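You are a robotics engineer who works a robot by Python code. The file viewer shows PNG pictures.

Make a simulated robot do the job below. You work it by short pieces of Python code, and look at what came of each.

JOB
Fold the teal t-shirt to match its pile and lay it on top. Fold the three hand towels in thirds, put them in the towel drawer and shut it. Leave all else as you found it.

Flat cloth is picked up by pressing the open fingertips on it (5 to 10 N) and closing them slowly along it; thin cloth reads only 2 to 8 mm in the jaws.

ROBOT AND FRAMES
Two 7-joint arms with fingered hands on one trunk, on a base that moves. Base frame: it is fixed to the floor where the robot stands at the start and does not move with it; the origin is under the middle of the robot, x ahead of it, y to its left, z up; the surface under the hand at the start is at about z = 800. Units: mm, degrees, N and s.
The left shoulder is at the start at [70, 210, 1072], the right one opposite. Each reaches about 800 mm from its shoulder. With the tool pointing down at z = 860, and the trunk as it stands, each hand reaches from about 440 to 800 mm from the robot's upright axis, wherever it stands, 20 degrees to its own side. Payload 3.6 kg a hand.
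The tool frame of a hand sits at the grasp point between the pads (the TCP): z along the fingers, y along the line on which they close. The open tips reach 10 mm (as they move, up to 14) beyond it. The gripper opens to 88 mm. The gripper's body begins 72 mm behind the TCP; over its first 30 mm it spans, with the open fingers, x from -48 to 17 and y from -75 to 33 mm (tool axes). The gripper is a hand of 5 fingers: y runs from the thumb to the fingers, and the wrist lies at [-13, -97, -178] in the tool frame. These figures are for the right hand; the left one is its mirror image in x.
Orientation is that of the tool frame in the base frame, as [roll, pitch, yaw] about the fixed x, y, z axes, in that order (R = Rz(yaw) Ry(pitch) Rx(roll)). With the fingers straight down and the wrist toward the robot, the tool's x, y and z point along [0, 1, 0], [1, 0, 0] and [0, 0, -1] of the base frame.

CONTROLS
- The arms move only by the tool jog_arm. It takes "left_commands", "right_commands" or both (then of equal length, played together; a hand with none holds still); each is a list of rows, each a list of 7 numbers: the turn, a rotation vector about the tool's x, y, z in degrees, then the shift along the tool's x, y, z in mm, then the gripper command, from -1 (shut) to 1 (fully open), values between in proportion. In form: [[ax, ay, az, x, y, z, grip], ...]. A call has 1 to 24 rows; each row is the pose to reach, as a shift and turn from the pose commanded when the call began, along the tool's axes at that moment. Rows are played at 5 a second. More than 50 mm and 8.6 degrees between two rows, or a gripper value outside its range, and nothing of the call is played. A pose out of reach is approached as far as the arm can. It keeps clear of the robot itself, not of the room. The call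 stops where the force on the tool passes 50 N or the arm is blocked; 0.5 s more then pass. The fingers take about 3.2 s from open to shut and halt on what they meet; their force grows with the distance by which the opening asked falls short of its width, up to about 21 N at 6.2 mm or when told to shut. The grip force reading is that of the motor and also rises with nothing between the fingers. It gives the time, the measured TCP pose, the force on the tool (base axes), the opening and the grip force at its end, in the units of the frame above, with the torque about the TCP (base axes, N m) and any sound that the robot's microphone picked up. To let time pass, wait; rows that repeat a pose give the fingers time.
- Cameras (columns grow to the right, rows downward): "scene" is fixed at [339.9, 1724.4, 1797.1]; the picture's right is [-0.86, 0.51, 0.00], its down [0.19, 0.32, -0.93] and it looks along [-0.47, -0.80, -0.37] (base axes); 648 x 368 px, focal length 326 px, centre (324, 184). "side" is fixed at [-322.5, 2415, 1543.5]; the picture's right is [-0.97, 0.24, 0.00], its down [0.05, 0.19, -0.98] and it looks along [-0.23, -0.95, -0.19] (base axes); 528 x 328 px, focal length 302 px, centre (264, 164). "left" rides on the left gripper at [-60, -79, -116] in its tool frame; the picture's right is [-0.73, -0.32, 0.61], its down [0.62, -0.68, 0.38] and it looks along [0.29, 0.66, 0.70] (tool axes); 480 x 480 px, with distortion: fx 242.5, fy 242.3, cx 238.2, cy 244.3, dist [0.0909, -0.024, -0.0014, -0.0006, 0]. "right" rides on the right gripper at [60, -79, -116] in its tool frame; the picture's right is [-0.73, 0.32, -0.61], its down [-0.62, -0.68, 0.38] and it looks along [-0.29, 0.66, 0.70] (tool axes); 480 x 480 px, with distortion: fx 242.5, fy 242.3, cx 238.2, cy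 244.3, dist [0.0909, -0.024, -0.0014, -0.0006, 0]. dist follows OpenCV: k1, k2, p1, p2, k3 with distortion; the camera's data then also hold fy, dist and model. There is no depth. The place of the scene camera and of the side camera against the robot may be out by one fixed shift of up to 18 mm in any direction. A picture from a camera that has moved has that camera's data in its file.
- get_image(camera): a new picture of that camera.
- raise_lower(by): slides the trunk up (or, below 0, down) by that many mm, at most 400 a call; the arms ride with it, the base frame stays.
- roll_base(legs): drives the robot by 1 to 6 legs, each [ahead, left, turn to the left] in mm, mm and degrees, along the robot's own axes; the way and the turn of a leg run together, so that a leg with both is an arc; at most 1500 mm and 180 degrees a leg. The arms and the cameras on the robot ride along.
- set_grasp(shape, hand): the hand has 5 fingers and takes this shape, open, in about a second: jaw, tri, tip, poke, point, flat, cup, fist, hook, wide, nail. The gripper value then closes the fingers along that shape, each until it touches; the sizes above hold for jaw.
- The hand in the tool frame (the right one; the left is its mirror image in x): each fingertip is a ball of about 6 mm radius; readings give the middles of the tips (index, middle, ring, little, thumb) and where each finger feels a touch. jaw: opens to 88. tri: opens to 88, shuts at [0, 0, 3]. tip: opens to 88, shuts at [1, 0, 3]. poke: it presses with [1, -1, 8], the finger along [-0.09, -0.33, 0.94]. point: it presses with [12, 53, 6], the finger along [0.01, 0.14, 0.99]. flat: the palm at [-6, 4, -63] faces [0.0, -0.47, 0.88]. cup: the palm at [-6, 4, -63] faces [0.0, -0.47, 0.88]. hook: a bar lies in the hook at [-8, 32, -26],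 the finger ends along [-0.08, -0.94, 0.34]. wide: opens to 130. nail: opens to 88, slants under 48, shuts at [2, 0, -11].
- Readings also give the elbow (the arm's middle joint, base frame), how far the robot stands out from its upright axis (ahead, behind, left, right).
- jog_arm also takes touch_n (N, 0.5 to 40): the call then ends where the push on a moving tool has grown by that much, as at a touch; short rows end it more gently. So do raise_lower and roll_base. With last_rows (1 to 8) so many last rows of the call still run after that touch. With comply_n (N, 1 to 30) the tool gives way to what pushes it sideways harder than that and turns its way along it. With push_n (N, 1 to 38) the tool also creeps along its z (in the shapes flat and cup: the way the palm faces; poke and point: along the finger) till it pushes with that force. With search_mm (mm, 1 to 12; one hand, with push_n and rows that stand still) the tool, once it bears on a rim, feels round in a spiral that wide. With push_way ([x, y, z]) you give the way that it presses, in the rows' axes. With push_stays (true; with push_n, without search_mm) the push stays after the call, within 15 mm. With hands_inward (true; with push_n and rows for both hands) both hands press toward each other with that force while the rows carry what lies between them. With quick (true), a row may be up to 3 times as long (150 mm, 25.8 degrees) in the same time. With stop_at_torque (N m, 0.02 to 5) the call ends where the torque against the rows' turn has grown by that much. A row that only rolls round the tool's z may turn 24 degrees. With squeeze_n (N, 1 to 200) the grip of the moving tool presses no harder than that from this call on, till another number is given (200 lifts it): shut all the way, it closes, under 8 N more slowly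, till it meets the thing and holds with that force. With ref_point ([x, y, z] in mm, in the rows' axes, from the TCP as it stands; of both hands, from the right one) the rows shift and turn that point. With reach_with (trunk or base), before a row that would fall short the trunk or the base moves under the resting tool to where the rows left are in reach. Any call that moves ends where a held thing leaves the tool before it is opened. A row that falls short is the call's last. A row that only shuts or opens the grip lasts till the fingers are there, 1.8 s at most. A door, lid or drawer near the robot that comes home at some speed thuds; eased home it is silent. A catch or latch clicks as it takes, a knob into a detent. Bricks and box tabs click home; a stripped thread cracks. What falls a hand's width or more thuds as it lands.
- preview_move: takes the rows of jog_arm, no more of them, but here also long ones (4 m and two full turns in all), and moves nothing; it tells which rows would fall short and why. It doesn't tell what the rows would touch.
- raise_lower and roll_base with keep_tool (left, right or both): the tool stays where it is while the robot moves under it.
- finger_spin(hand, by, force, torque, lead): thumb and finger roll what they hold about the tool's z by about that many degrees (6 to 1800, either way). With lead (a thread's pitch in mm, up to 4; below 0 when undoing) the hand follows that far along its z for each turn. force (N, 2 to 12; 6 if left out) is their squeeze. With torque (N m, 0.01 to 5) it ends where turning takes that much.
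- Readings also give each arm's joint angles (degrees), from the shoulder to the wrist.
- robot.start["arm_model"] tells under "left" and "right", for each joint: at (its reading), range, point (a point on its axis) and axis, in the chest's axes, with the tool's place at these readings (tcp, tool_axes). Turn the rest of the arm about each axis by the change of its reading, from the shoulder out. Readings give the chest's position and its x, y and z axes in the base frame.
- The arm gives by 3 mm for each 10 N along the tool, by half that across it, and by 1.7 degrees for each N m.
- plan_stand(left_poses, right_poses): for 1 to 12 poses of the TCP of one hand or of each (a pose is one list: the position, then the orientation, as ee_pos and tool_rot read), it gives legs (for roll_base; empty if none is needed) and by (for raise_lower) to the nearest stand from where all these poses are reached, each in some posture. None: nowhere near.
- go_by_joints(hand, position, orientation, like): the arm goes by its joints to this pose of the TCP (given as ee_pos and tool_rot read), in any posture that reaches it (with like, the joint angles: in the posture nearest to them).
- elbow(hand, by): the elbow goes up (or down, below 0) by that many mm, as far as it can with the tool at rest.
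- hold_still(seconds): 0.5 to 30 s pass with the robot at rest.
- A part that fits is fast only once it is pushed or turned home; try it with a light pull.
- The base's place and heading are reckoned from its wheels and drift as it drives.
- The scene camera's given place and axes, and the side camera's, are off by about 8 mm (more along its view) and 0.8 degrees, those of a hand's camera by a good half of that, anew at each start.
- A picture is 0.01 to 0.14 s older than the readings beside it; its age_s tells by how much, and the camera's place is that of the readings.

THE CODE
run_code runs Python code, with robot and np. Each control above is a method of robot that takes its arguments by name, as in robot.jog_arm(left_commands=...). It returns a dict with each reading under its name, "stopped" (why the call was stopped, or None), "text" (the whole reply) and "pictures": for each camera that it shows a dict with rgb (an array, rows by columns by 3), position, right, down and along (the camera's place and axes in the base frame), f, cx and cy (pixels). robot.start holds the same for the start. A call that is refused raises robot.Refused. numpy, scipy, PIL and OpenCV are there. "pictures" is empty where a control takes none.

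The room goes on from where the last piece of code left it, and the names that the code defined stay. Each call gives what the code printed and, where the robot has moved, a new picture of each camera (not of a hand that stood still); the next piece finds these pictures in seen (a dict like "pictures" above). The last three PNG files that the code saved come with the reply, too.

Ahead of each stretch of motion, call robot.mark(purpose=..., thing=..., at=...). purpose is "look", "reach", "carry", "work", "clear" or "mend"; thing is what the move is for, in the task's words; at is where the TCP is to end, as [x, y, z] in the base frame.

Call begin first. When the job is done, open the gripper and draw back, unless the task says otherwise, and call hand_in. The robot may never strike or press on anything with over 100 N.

Request:
begin()

```text
The code runs in /workdir/runs/start0.
t: 0.0
left_ee_pos: [587.8, -25.9, 1105.6]
left_tool_rot: [-179.9, 0.0, 90.1]
left_force: [0.0, 0.0, 0.0]
left_moment: [0.0, 0.0, 0.0]
left_gripper_width: 87.7
left_gripper_force: 0.1
left_shape: jaw
left_fingertips: [[-5.2, 49.1, 1.7], [9.1, 50.3, 3.9], [22.6, 49.9, -0.4], [36.2, 47.8, -16.5], [0.3, -49.9, 1.0]]
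left_joint angles: [132.9, 5.9, -115.8, 71.6, 104.4, -68.3, 61.7]
left_elbow: [304.0, 216.0, 1272.0]
right_ee_pos: [372.4, -459.1, 988.4]
right_tool_rot: [-180.0, 0.0, 90.0]
right_force: [0.0, 0.0, 0.0]
right_moment: [0.0, 0.0, 0.0]
right_gripper_width: 87.7
right_gripper_force: 0.1
right_shape: jaw
right_fingertips: [[5.2, 48.6, 2.6], [-8.8, 50.8, 3.1], [-22.3, 50.3, 0.1], [-35.4, 48.5, -15.8], [-0.4, -50.4, 1.0]]
right_joint angles: [-57.3, 72.3, 84.3, 121.5, 85.9, -80.9, 14.0]
right_elbow: [16.0, -511.0, 1034.0]
trunk travel left (down, up): [-607.0, 333.0]
robot x, y, heading: [1.1, -1.7, -0.3]
stands out: [650.0, 270.0, 290.0, 570.0]
chest position: [2.2, -1.9, 1071.5]
chest axes: [[1.0, 0.0, -0.0021], [0.0, 1.0, 0.0017], [0.0021, -0.0017, 1.0]]
at 0 s; pictures: scene, right, left, side
```

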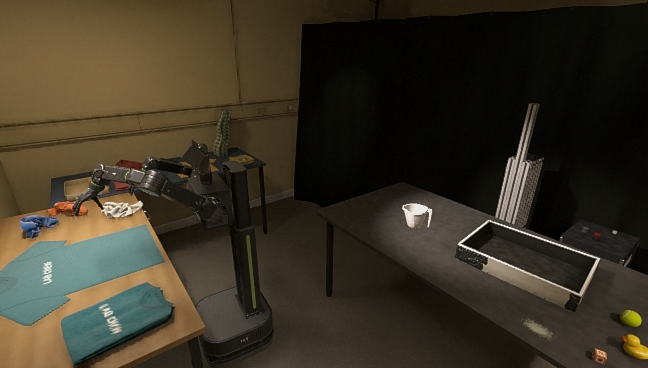

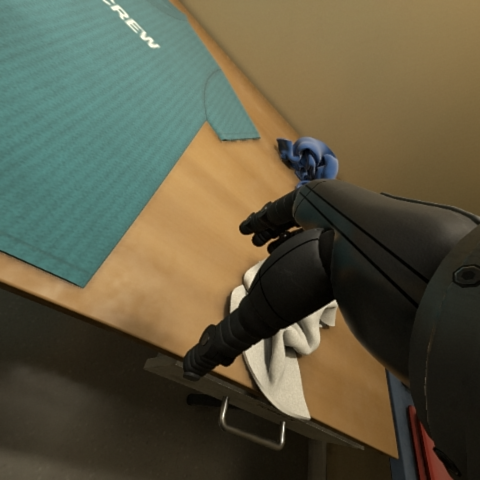

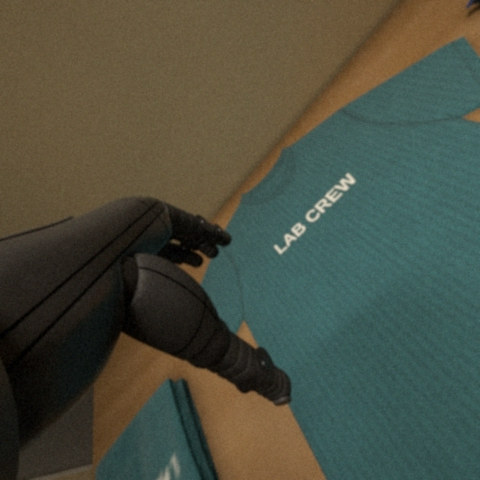

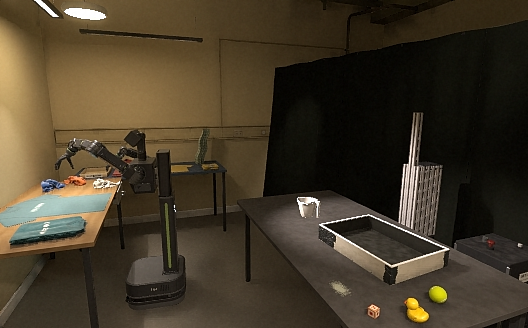

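```python
import cv2, os, json
from PIL import Image
print(robot.start.keys())
P=robot.start['pictures']
for k,v in P.items():
    print(k,{a:(b if a!='rgb' else b.shape) for a,b in v.items()})
print(robot.start['arm_model'])
def save(name,img,scale=1,crop=None):
    im=img
    if crop: im=im[crop[1]:crop[3],crop[0]:crop[2]]
    im=cv2.resize(im,None,fx=scale,fy=scale,interpolation=cv2.INTER_CUBIC)
    Image.fromarray(im).save(name)
save('a.png',P['scene']['rgb'],5,(0,130,280,368))
save('b.png',P['side']['rgb'],6,(0,120,230,328))
save('c.png',P['right']['rgb'],2)
print(os.listdir('.'))
```

```text
dict_keys(['stopped', 'text', 't', 'left_ee_pos', 'left_tool_rot', 'left_force', 'left_moment', 'left_gripper_width', 'left_gripper_force', 'left_shape', 'left_fingertips', 'left_joint angles', 'left_elbow', 'right_ee_pos', 'right_tool_rot', 'right_force', 'right_moment', 'right_gripper_width', 'right_gripper_force', 'right_shape', 'right_fingertips', 'right_joint angles', 'right_elbow', 'trunk travel left (down, up)', 'robot x, y, heading', 'stands out', 'chest position', 'chest axes', 'pictures', 'arm_model'])
scene {'position': array([ 339.9, 1724.4, 1797.1]), 'right': array([-0.8616,  0.5076,  0.    ]), 'down': array([ 0.1871,  0.3176, -0.9296]), 'along': array([-0.4719, -0.8009, -0.3686]), 'f': 326.5, 'cx': 324.0, 'cy': 184.0, 'age_s': 0.101, 'rgb': (368, 648, 3)}
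right {'position': array([ 293.9, -398.9, 1104.4]), 'right': array([ 0.3232, -0.7266,  0.6062]), 'down': array([-0.6816, -0.6232, -0.3835]), 'along': array([ 0.6565, -0.2892, -0.6967]), 'f': 242.5, 'cx': 238.2, 'cy': 244.3, 'fy': 242.3, 'dist': array([ 0.0909, -0.024 , -0.0014, -0.0006,  0.    ]), 'model': 'radial', 'age_s': 0.11, 'rgb': (480, 480, 3)}
left {'position': array([ 510.5,  -85.2, 1222.5]), 'right': array([-0.322 , -0.7264, -0.6072]), 'down': array([-0.6829,  0.6224, -0.3825]), 'along': array([ 0.6558,  0.2914, -0.6964]), 'f': 242.5, 'cx': 238.2, 'cy': 244.3, 'fy': 242.3, 'dist': array([ 0.0909, -0.024 , -0.0014, -0.0006,  0.    ]), 'model': 'radial', 'age_s': 0.097, 'rgb': (480, 480, 3)}
side {'position': array([-322.5, 2415. , 1543.5]), 'right': array([-0.971 ,  0.2391,  0.    ]), 'down': array([ 0.0459,  0.1866, -0.9814]), 'along': array([-0.2346, -0.9529, -0.1922]), 'f': 302.4, 'cx': 264.0, 'cy': 164.0, 'age_s': 0.083, 'rgb': (328, 528, 3)}
{'left': {'at': [132.92, 5.88, -115.8, 71.58, 104.36, -68.29, 61.75], 'range': [[-66.0, 170.0], [-23.0, 147.0], [-147.0, 147.0], [2.0, 144.0], [-164.0, 164.0], [-81.0, 81.0], [-172.0, 172.0]], 'point': [[67.8, 144.2, 0.0], [67.8, 212.2, -0.1], [134.7, 221.7, 62.4], [301.4, 217.9, 200.8], [371.8, 152.8, 219.4], [485.8, -9.0, 214.3], [519.0, -9.1, 170.4]], 'axis': [[0.0, -1.0, 0.0017], [-0.6825, 0.0013, 0.7309], [-0.727, -0.1037, -0.6788], [0.5819, 0.4317, -0.6892], [-0.5756, 0.8173, 0.026], [-0.7009, -0.4767, -0.5306], [-0.6043, 0.0016, 0.7968]], 'slides': [False, False, False, False, False, False, False], 'tcp': [583.2, -22.1, 36.8], 'tool_axes': [[-0.0021, 1.0, -0.0036], [1.0, 0.0021, 0.0031], [0.0031, -0.0036, -1.0]]}, 'right': {'at': [-57.26, 72.32, 84.32, 121.48, 85.93, -80.95, 14.02], 'range': [[-66.0, 170.0], [-23.0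, 147.0], [-147.0, 147.0], [2.0, 144.0], [-164.0, 164.0], [-81.0, 81.0], [-172.0, 172.0]], 'point': [[67.8, -140.5, 0.5], [67.8, -208.4, 0.6], [44.3, -296.1, -14.4], [14.3, -509.6, -36.8], [100.8, -515.4, 7.9], [270.8, -467.8, 97.7], [304.1, -467.9, 53.9]], 'axis': [[0.0, -1.0, 0.0017], [-0.5426, 0.0015, 0.84], [-0.2552, -0.953, -0.1631], [-0.4607, -0.0285, 0.8871], [0.8582, 0.2405, 0.4534], [0.193, -0.9698, 0.1492], [0.6047, -0.0021, -0.7964]], 'slides': [False, False, False, False, False, False, False], 'tcp': [368.3, -455.6, -79.8], 'tool_axes': [[0.0, 1.0, -0.0027], [1.0, 0.0001, 0.0037], [0.0037, -0.0027, -1.0]]}}
['now.json', '.link', '.new', 'a.png', '.mark', 'c.png', '.shown', 'printed.txt', 'pics', 'b.png']
at 0 s; pictures: a.png, b.png, c.png
```

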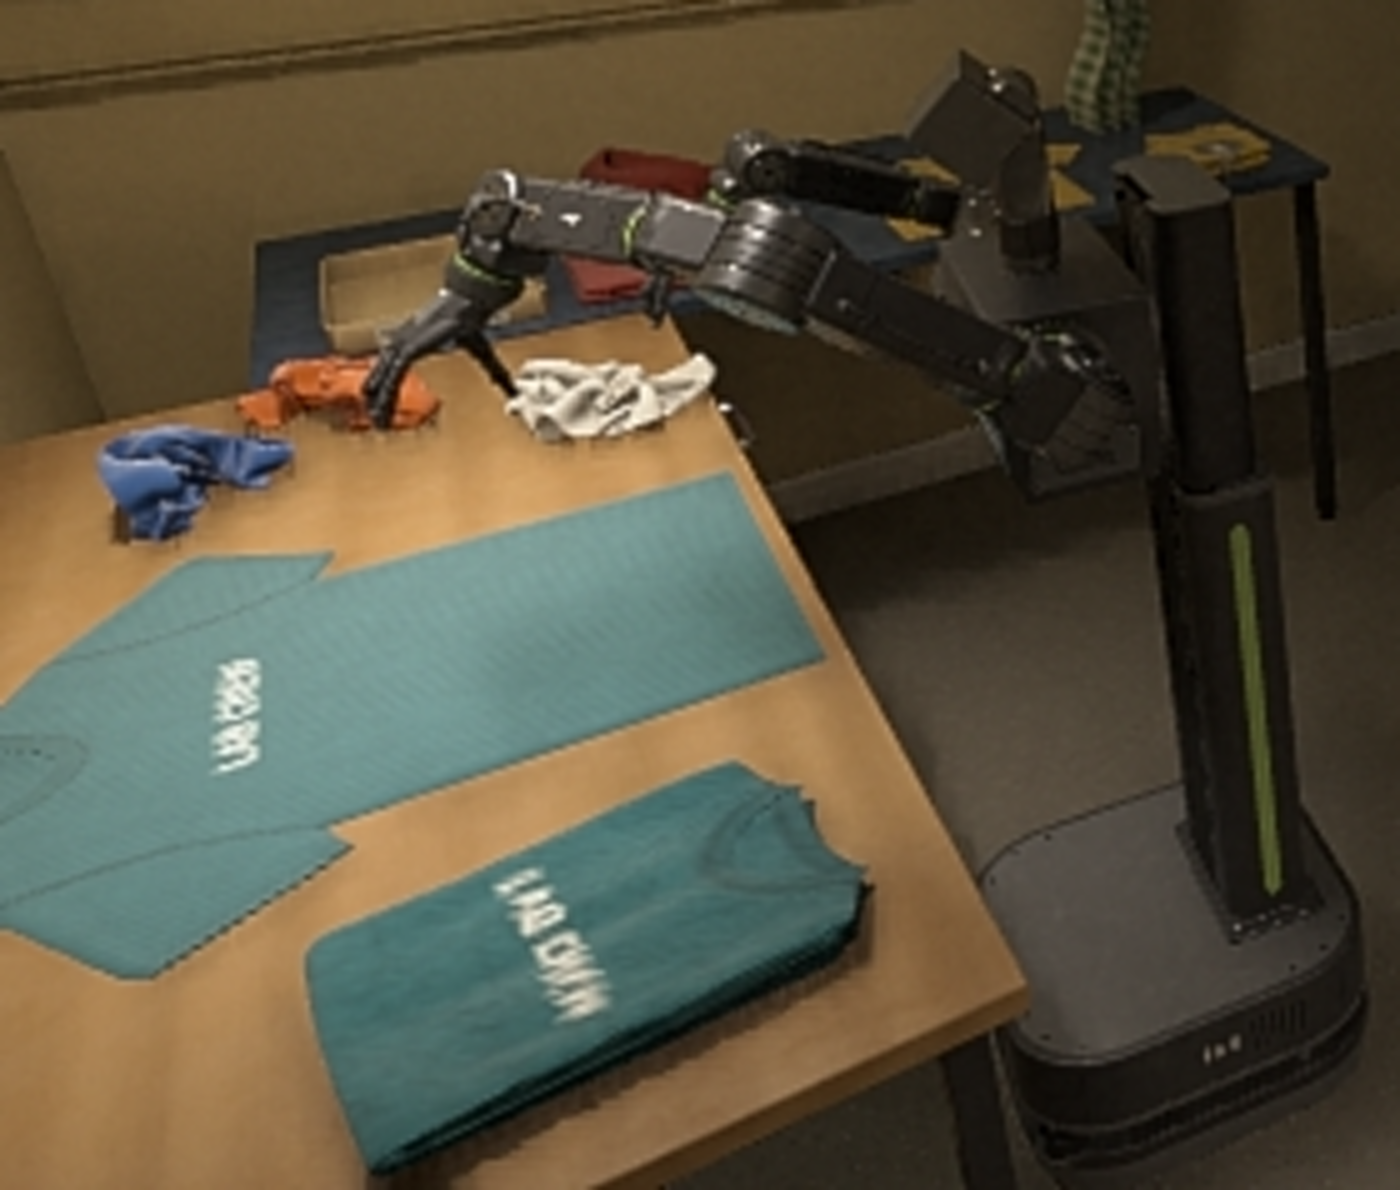

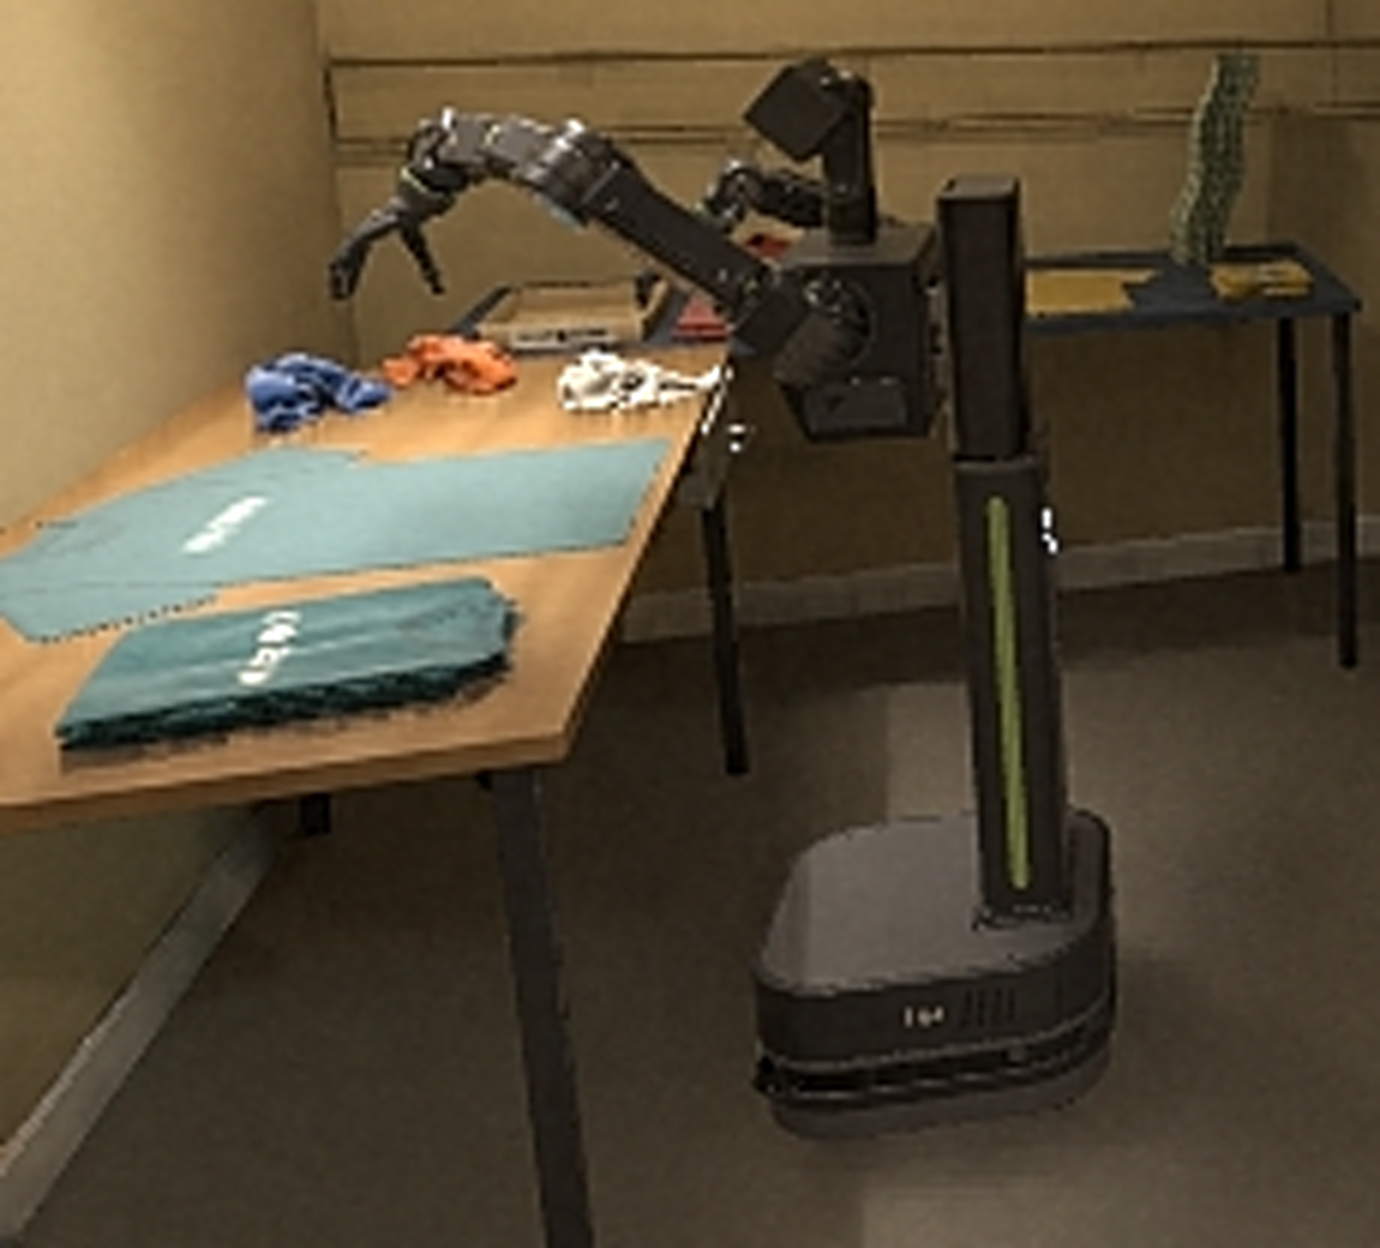

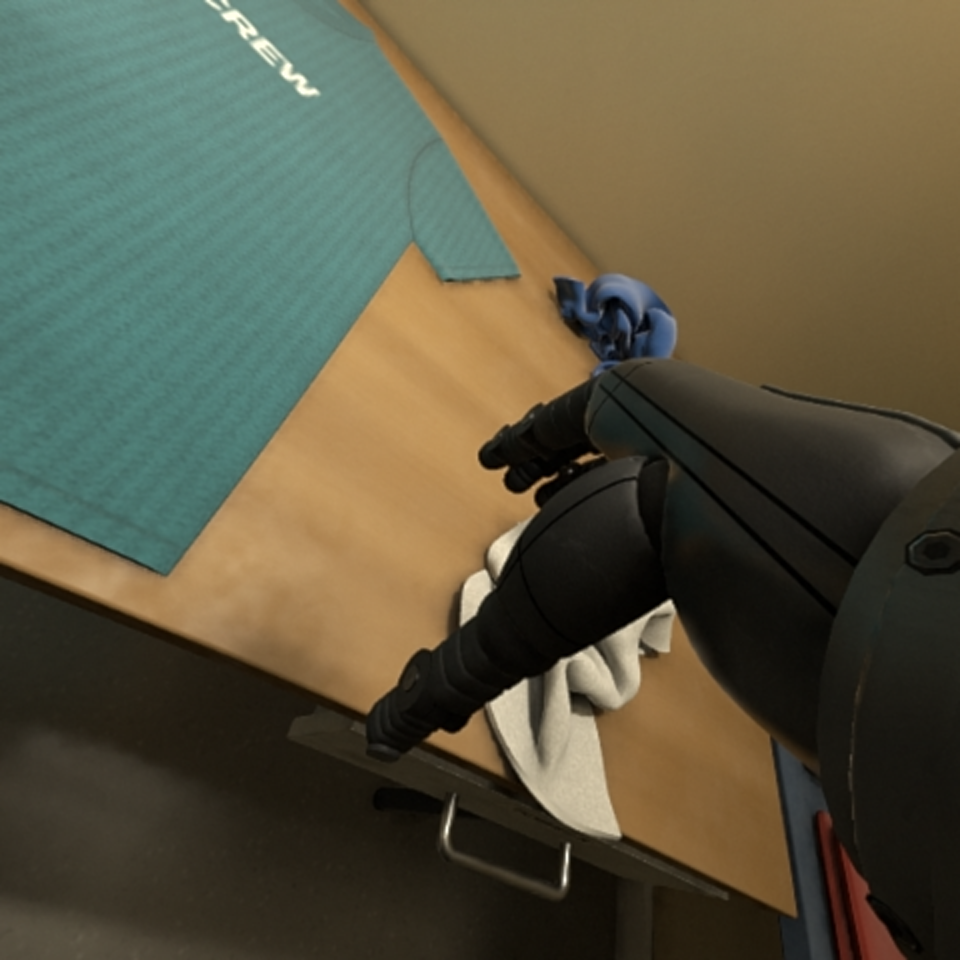

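```python
from scipy.spatial.transform import Rotation as Rot
def proj(c,pts):
    pts=np.asarray(pts,float); d=pts-c['position']
    z=d@c['along']; x=d@c['right']/z; y=d@c['down']/z
    if 'dist' in c:
        k1,k2,p1,p2,k3=c['dist']; r2=x*x+y*y; r2c=np.minimum(r2,4.0)
        f=1+k1*r2c+k2*r2c**2
        x,y=x*f+2*p1*x*y+p2*(r2+2*x*x), y*f+p1*(r2+2*y*y)+2*p2*x*y
    u=c['f']*x+c['cx']; v=c.get('fy',c['f'])*y+c['cy']
    u=np.where(z>1,u,-1e4); v=np.where(z>1,v,-1e4)
    return np.stack([u,v],-1)
def ray(c,u,v):
    if 'dist' in c:
        K=np.array([[c['f'],0,c['cx']],[0,c['fy'],c['cy']],[0,0,1]])
        x,y=cv2.undistortPointsIter(np.array([[[u,v]]],float),K,np.array(c['dist']),None,None,(cv2.TERM_CRITERIA_COUNT,50,1e-9))[0,0]
    else: x=(u-c['cx'])/c['f']; y=(v-c['cy'])/c['f']
    d=c['along']+x*c['right']+y*c['down']; return d/np.linalg.norm(d)
def bp(c,u,v,z=800):
    d=ray(c,u,v); return c['position']+d*(z-c['position'][2])/d[2]
def tri(*obs):
    A=np.zeros((3,3));b=np.zeros(3)
    for c,u,v in obs:
        d=ray(c,u,v);M=np.eye(3)-np.outer(d,d);A+=M;b+=M@c['position']
    p=np.linalg.solve(A,b)
    return p,[float(np.linalg.norm(np.cross(p-c['position'],ray(c,u,v)))) for c,u,v in obs]
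def ortho(c,xr=(250,1250),yr=(-1000,900),z=800,s=0.7,grid=100,name=None,marks=None):
    # picture: up = +x, left = +y
    W=int((yr[1]-yr[0])*s);H=int((xr[1]-xr[0])*s)
    Y,X=np.meshgrid(yr[1]-np.arange(W)/s,xr[1]-np.arange(H)/s)
    uv=proj(c,np.stack([X,Y,np.full_like(X,z)],-1)).astype(np.float32)
    im=cv2.remap(c['rgb'],uv[...,0],uv[...,1],cv2.INTER_CUBIC).copy()
    if grid:
        ov=im.copy()
        for x in range(int(np.ceil(xr[0]/grid))*grid,xr[1]+1,grid):
            r=int((xr[1]-x)*s);cv2.line(ov,(0,r),(W,r),(255,255,255),1)
        for y in range(int(np.ceil(yr[0]/grid))*grid,yr[1]+1,grid):
            q=int((yr[1]-y)*s);cv2.line(ov,(q,0),(q,H),(255,255,255),1)
        im=cv2.addWeighted(ov,0.25,im,0.75,0)
        for x in range(int(np.ceil(xr[0]/grid))*grid,xr[1]+1,grid):
            r=int((xr[1]-x)*s);cv2.putText(im,str(x),(2,r-2),0,0.42,(255,255,0),1)
        for y in range(int(np.ceil(yr[0]/grid))*grid,yr[1]+1,grid):
            q=int((yr[1]-y)*s);cv2.putText(im,str(y),(q+2,12),0,0.42,(255,255,0),1)
    if marks is not None:
        for m in marks: cv2.circle(im,(int((yr[1]-m[1])*s),int((xr[1]-m[0])*s)),4,(255,0,0),1)
    if name: Image.fromarray(im).save(name)
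    return im
ortho(P['scene'],name='a.png');ortho(P['left'],name='b.png');ortho(P['right'],name='c.png');
```

```text
at 0 s; pictures: a.png, b.png, c.png
```

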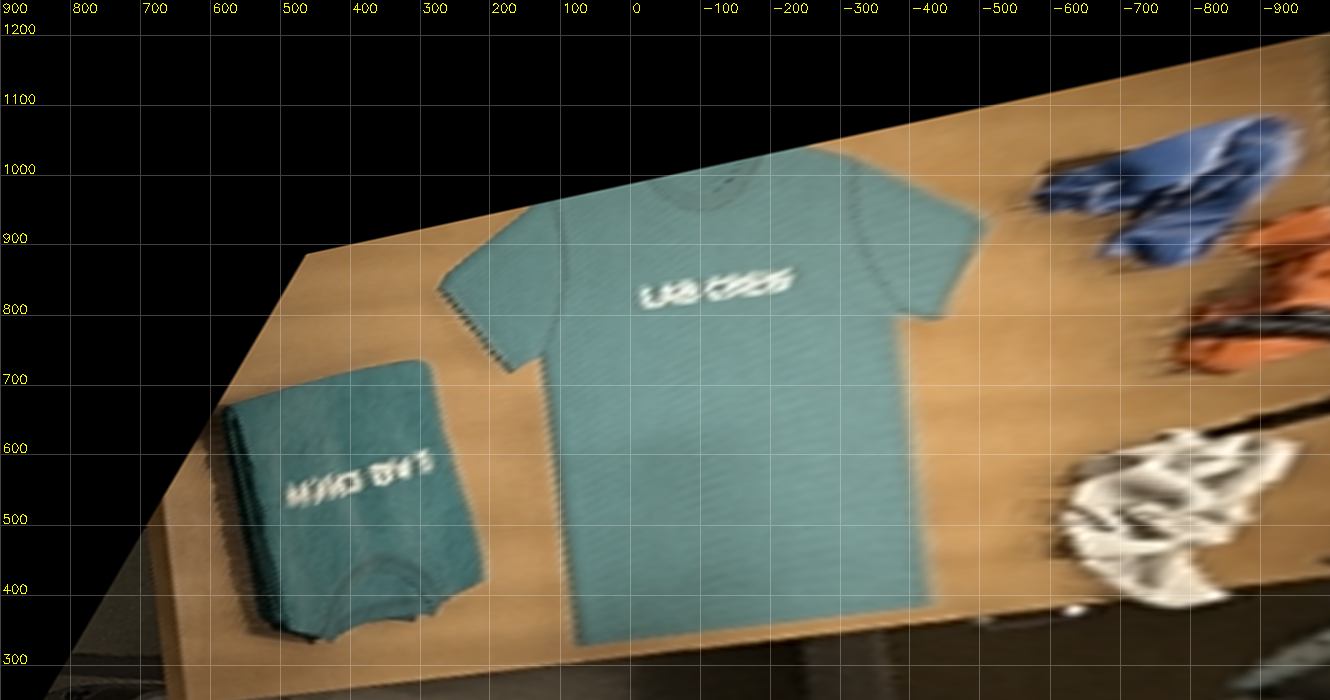

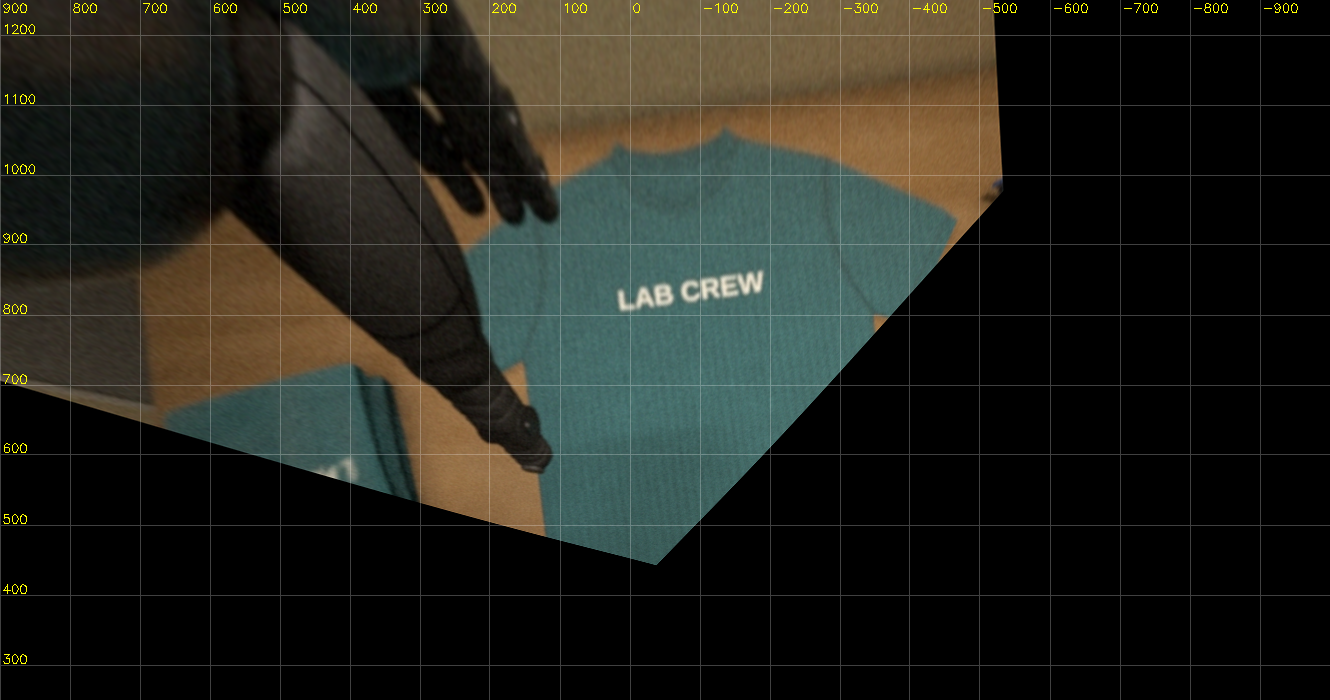

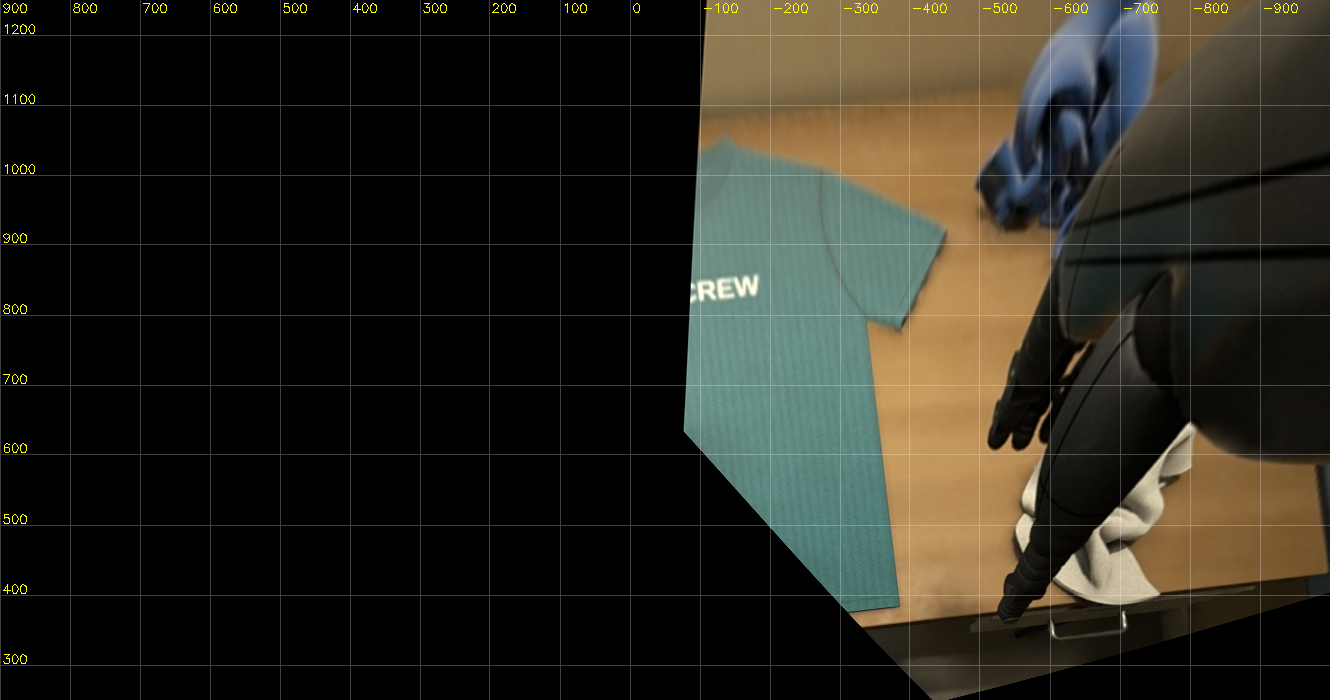

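```python
import time
def avg(cam,n=6):
    ims=[robot.get_image(camera=cam)['pictures'][cam] for i in range(n)]
    c=dict(ims[-1]); c['rgb']=np.mean([i['rgb'].astype(float) for i in ims],0).round().astype(np.uint8); return c
t0=time.time()
r=robot.get_image(camera='left'); print(r['text'][:300], r.keys())
L0=avg('left');S0=avg('scene');D0=avg('side');R0=avg('right')
print(time.time()-t0)
def gam(im,g=0.6): return (255*(im/255.)**g).astype(np.uint8)
save('a.png',gam(L0['rgb'],0.8),4,(80,20,480,330))
save('b.png',gam(L0['rgb'],0.7),6,(80,340,300,480))
save('c.png',gam(S0['rgb'],0.7),9,(45,265,200,368))
```

```text
taken dict_keys(['stopped', 'text', 'taken', 'pictures'])
8.019469022750854
at 0 s; pictures: a.png, b.png, c.png
```

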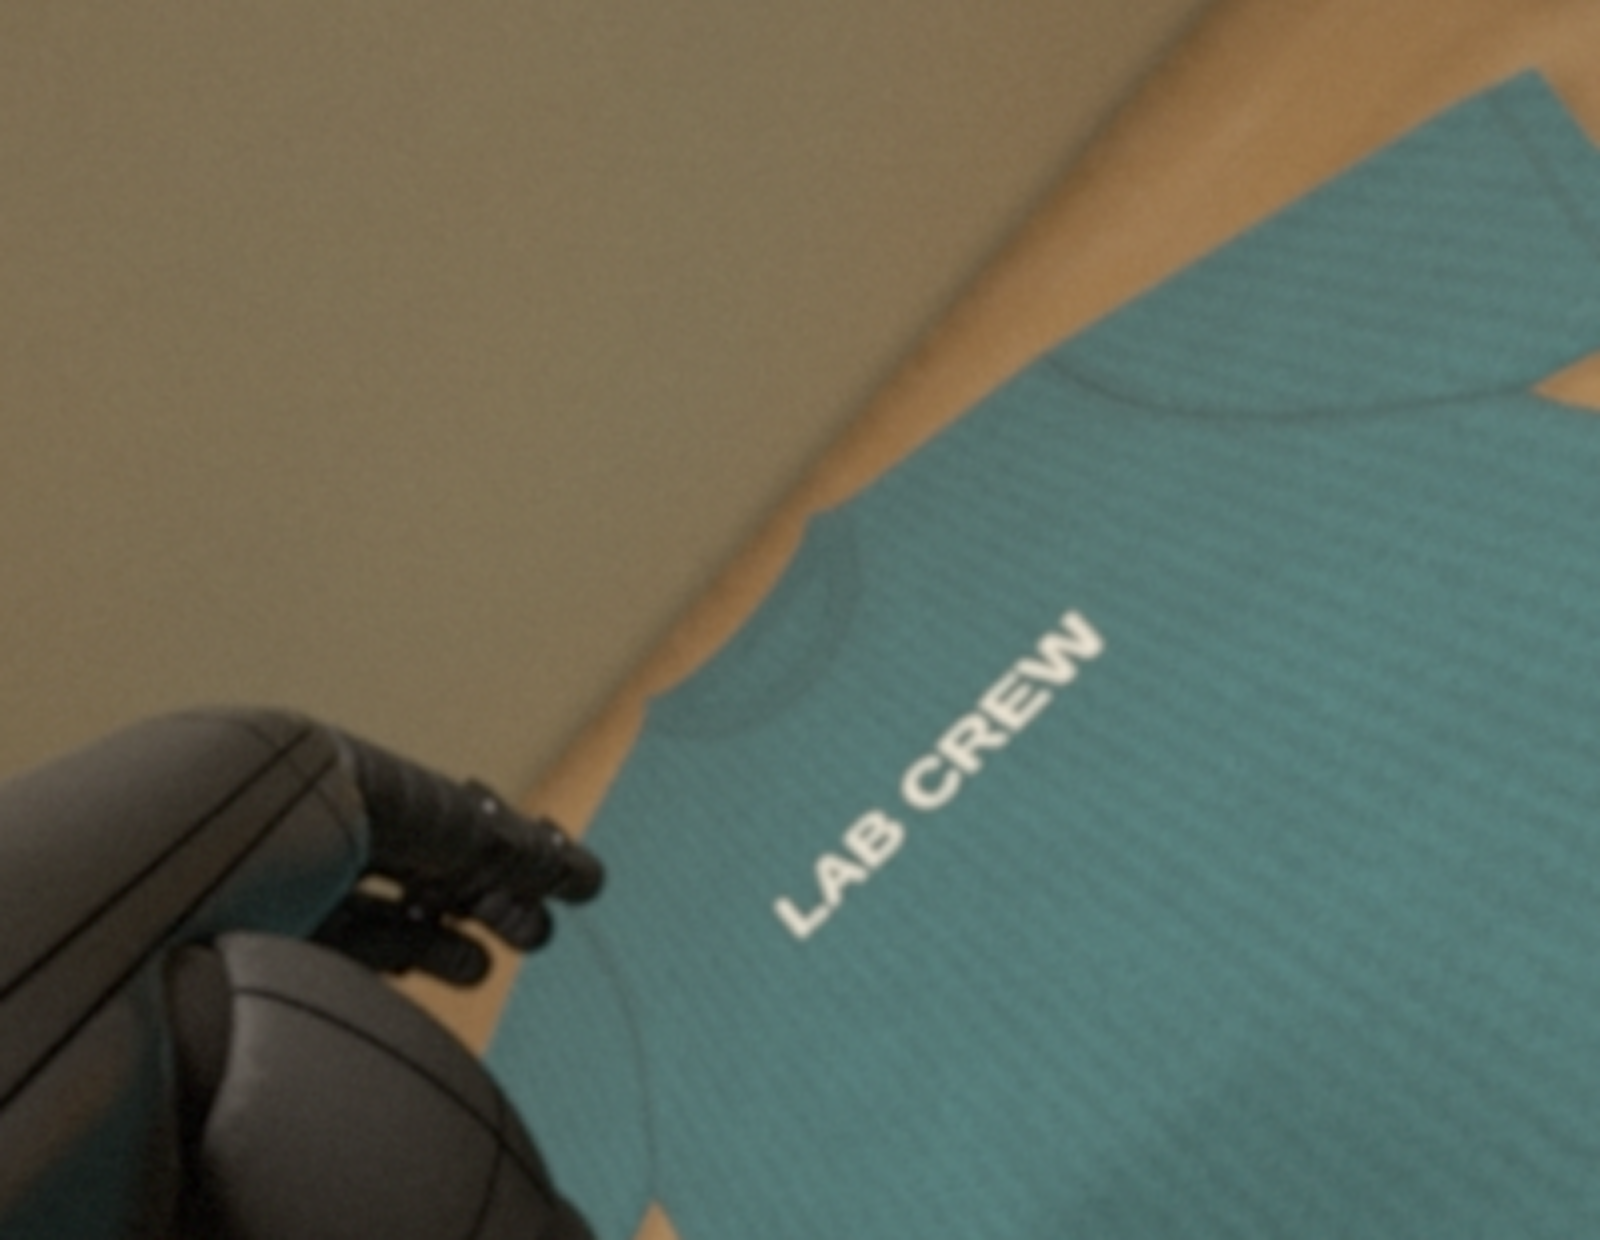

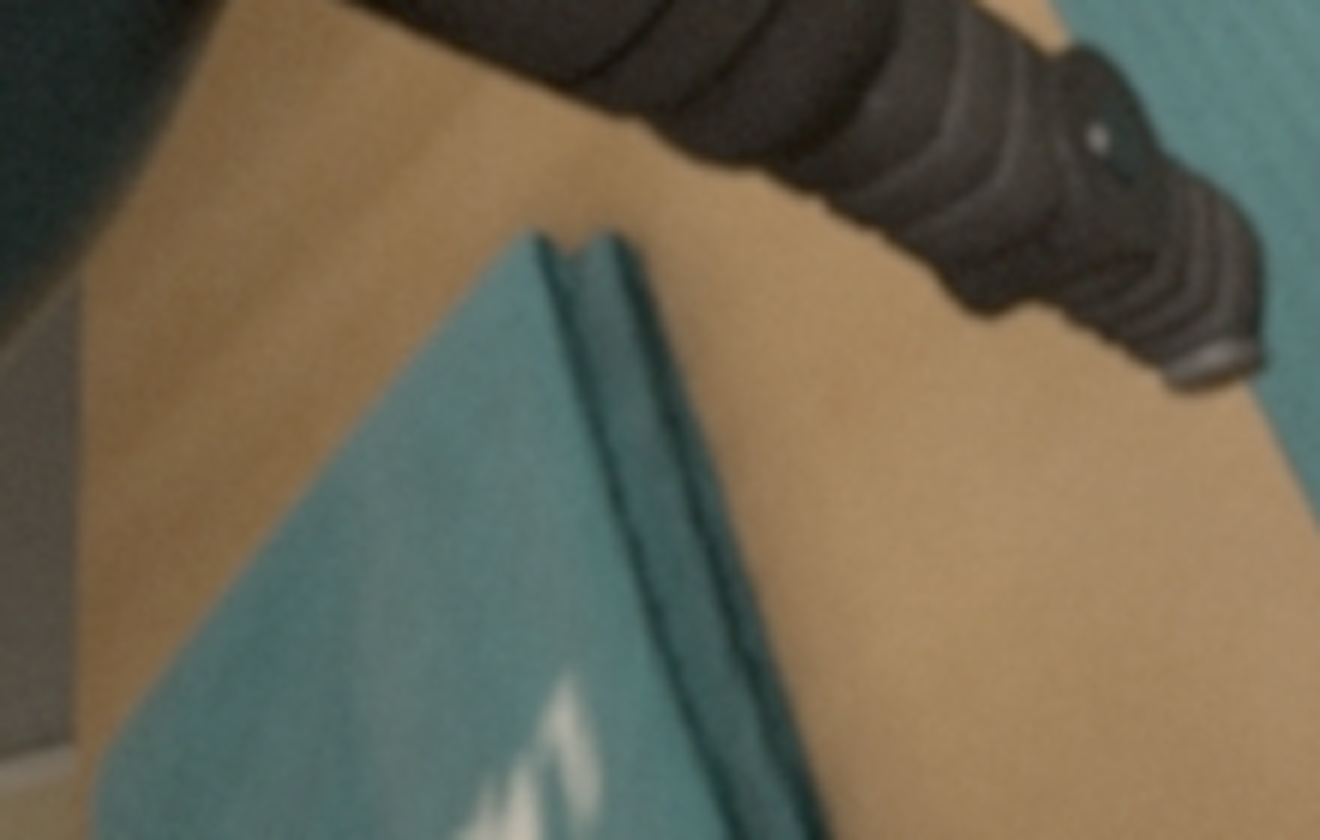

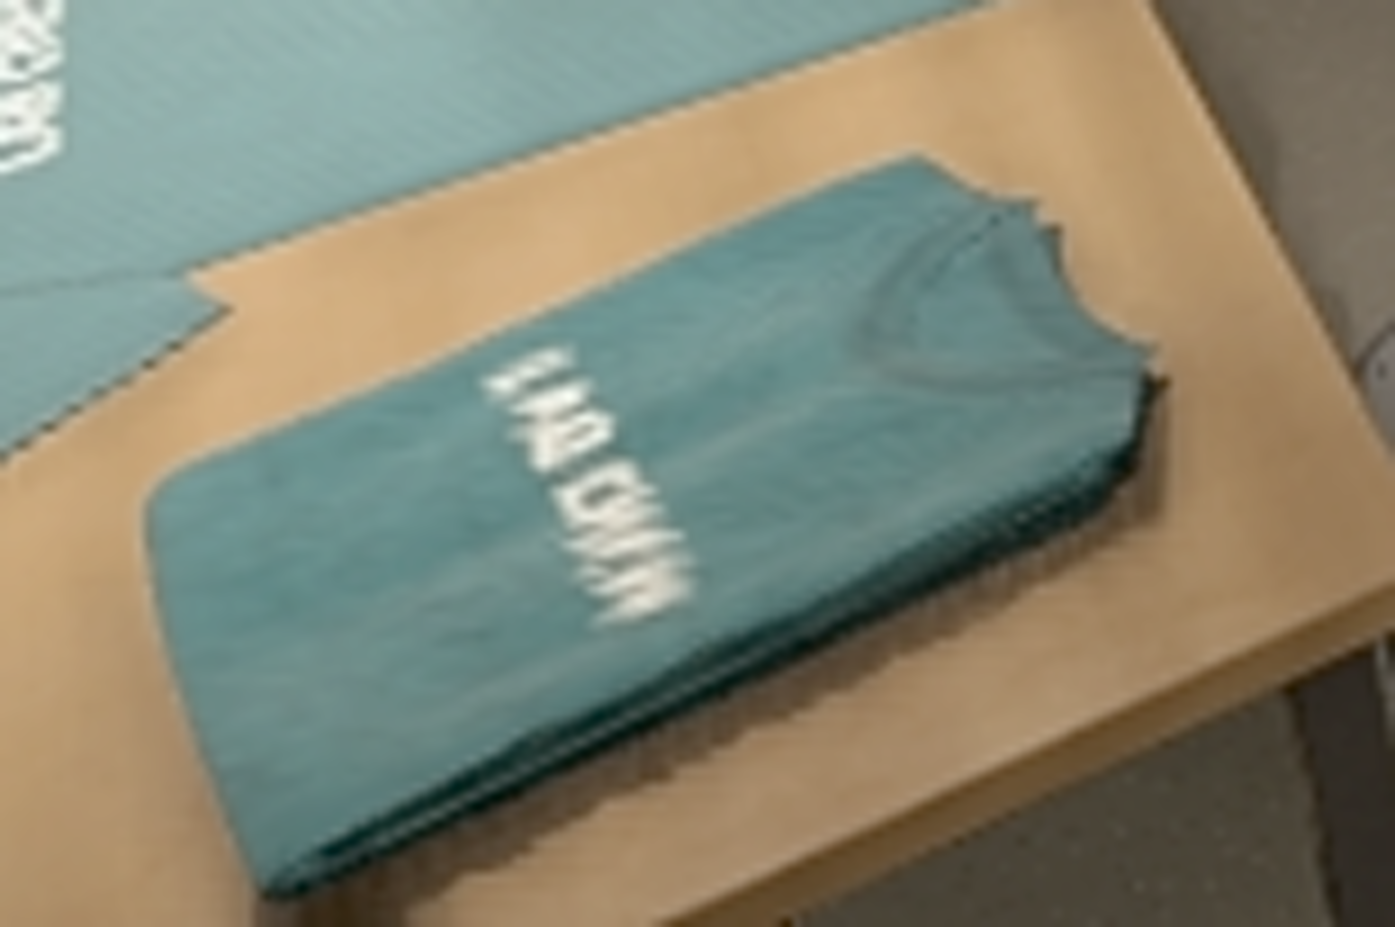

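```python
def zoom(name,c,crop,scale,g=0.8,step=10):
    im=gam(c['rgb'],g)[crop[1]:crop[3],crop[0]:crop[2]]
    im=cv2.resize(im,None,fx=scale,fy=scale,interpolation=cv2.INTER_CUBIC).copy()
    for u in range(-(-crop[0]//step)*step,crop[2],step):
        q=int((u-crop[0]+0.5)*scale); cv2.line(im,(q,0),(q,6),(255,255,0),1)
        if u%(2*step)==0: cv2.putText(im,str(u),(q-12,18),0,0.4,(255,255,0),1)
    for v in range(-(-crop[1]//step)*step,crop[3],step):
        q=int((v-crop[1]+0.5)*scale); cv2.line(im,(0,q),(6,q),(255,255,0),1)
        if v%(2*step)==0: cv2.putText(im,str(v),(8,q+4),0,0.4,(255,255,0),1)
    Image.fromarray(im).save(name)
zoom('a.png',R0,(0,0,350,310),4)
zoom('b.png',S0,(0,180,210,368),7)
zoom('c.png',D0,(0,160,200,328),7,0.6)
```

```text
at 0 s; pictures: a.png, b.png, c.png
```

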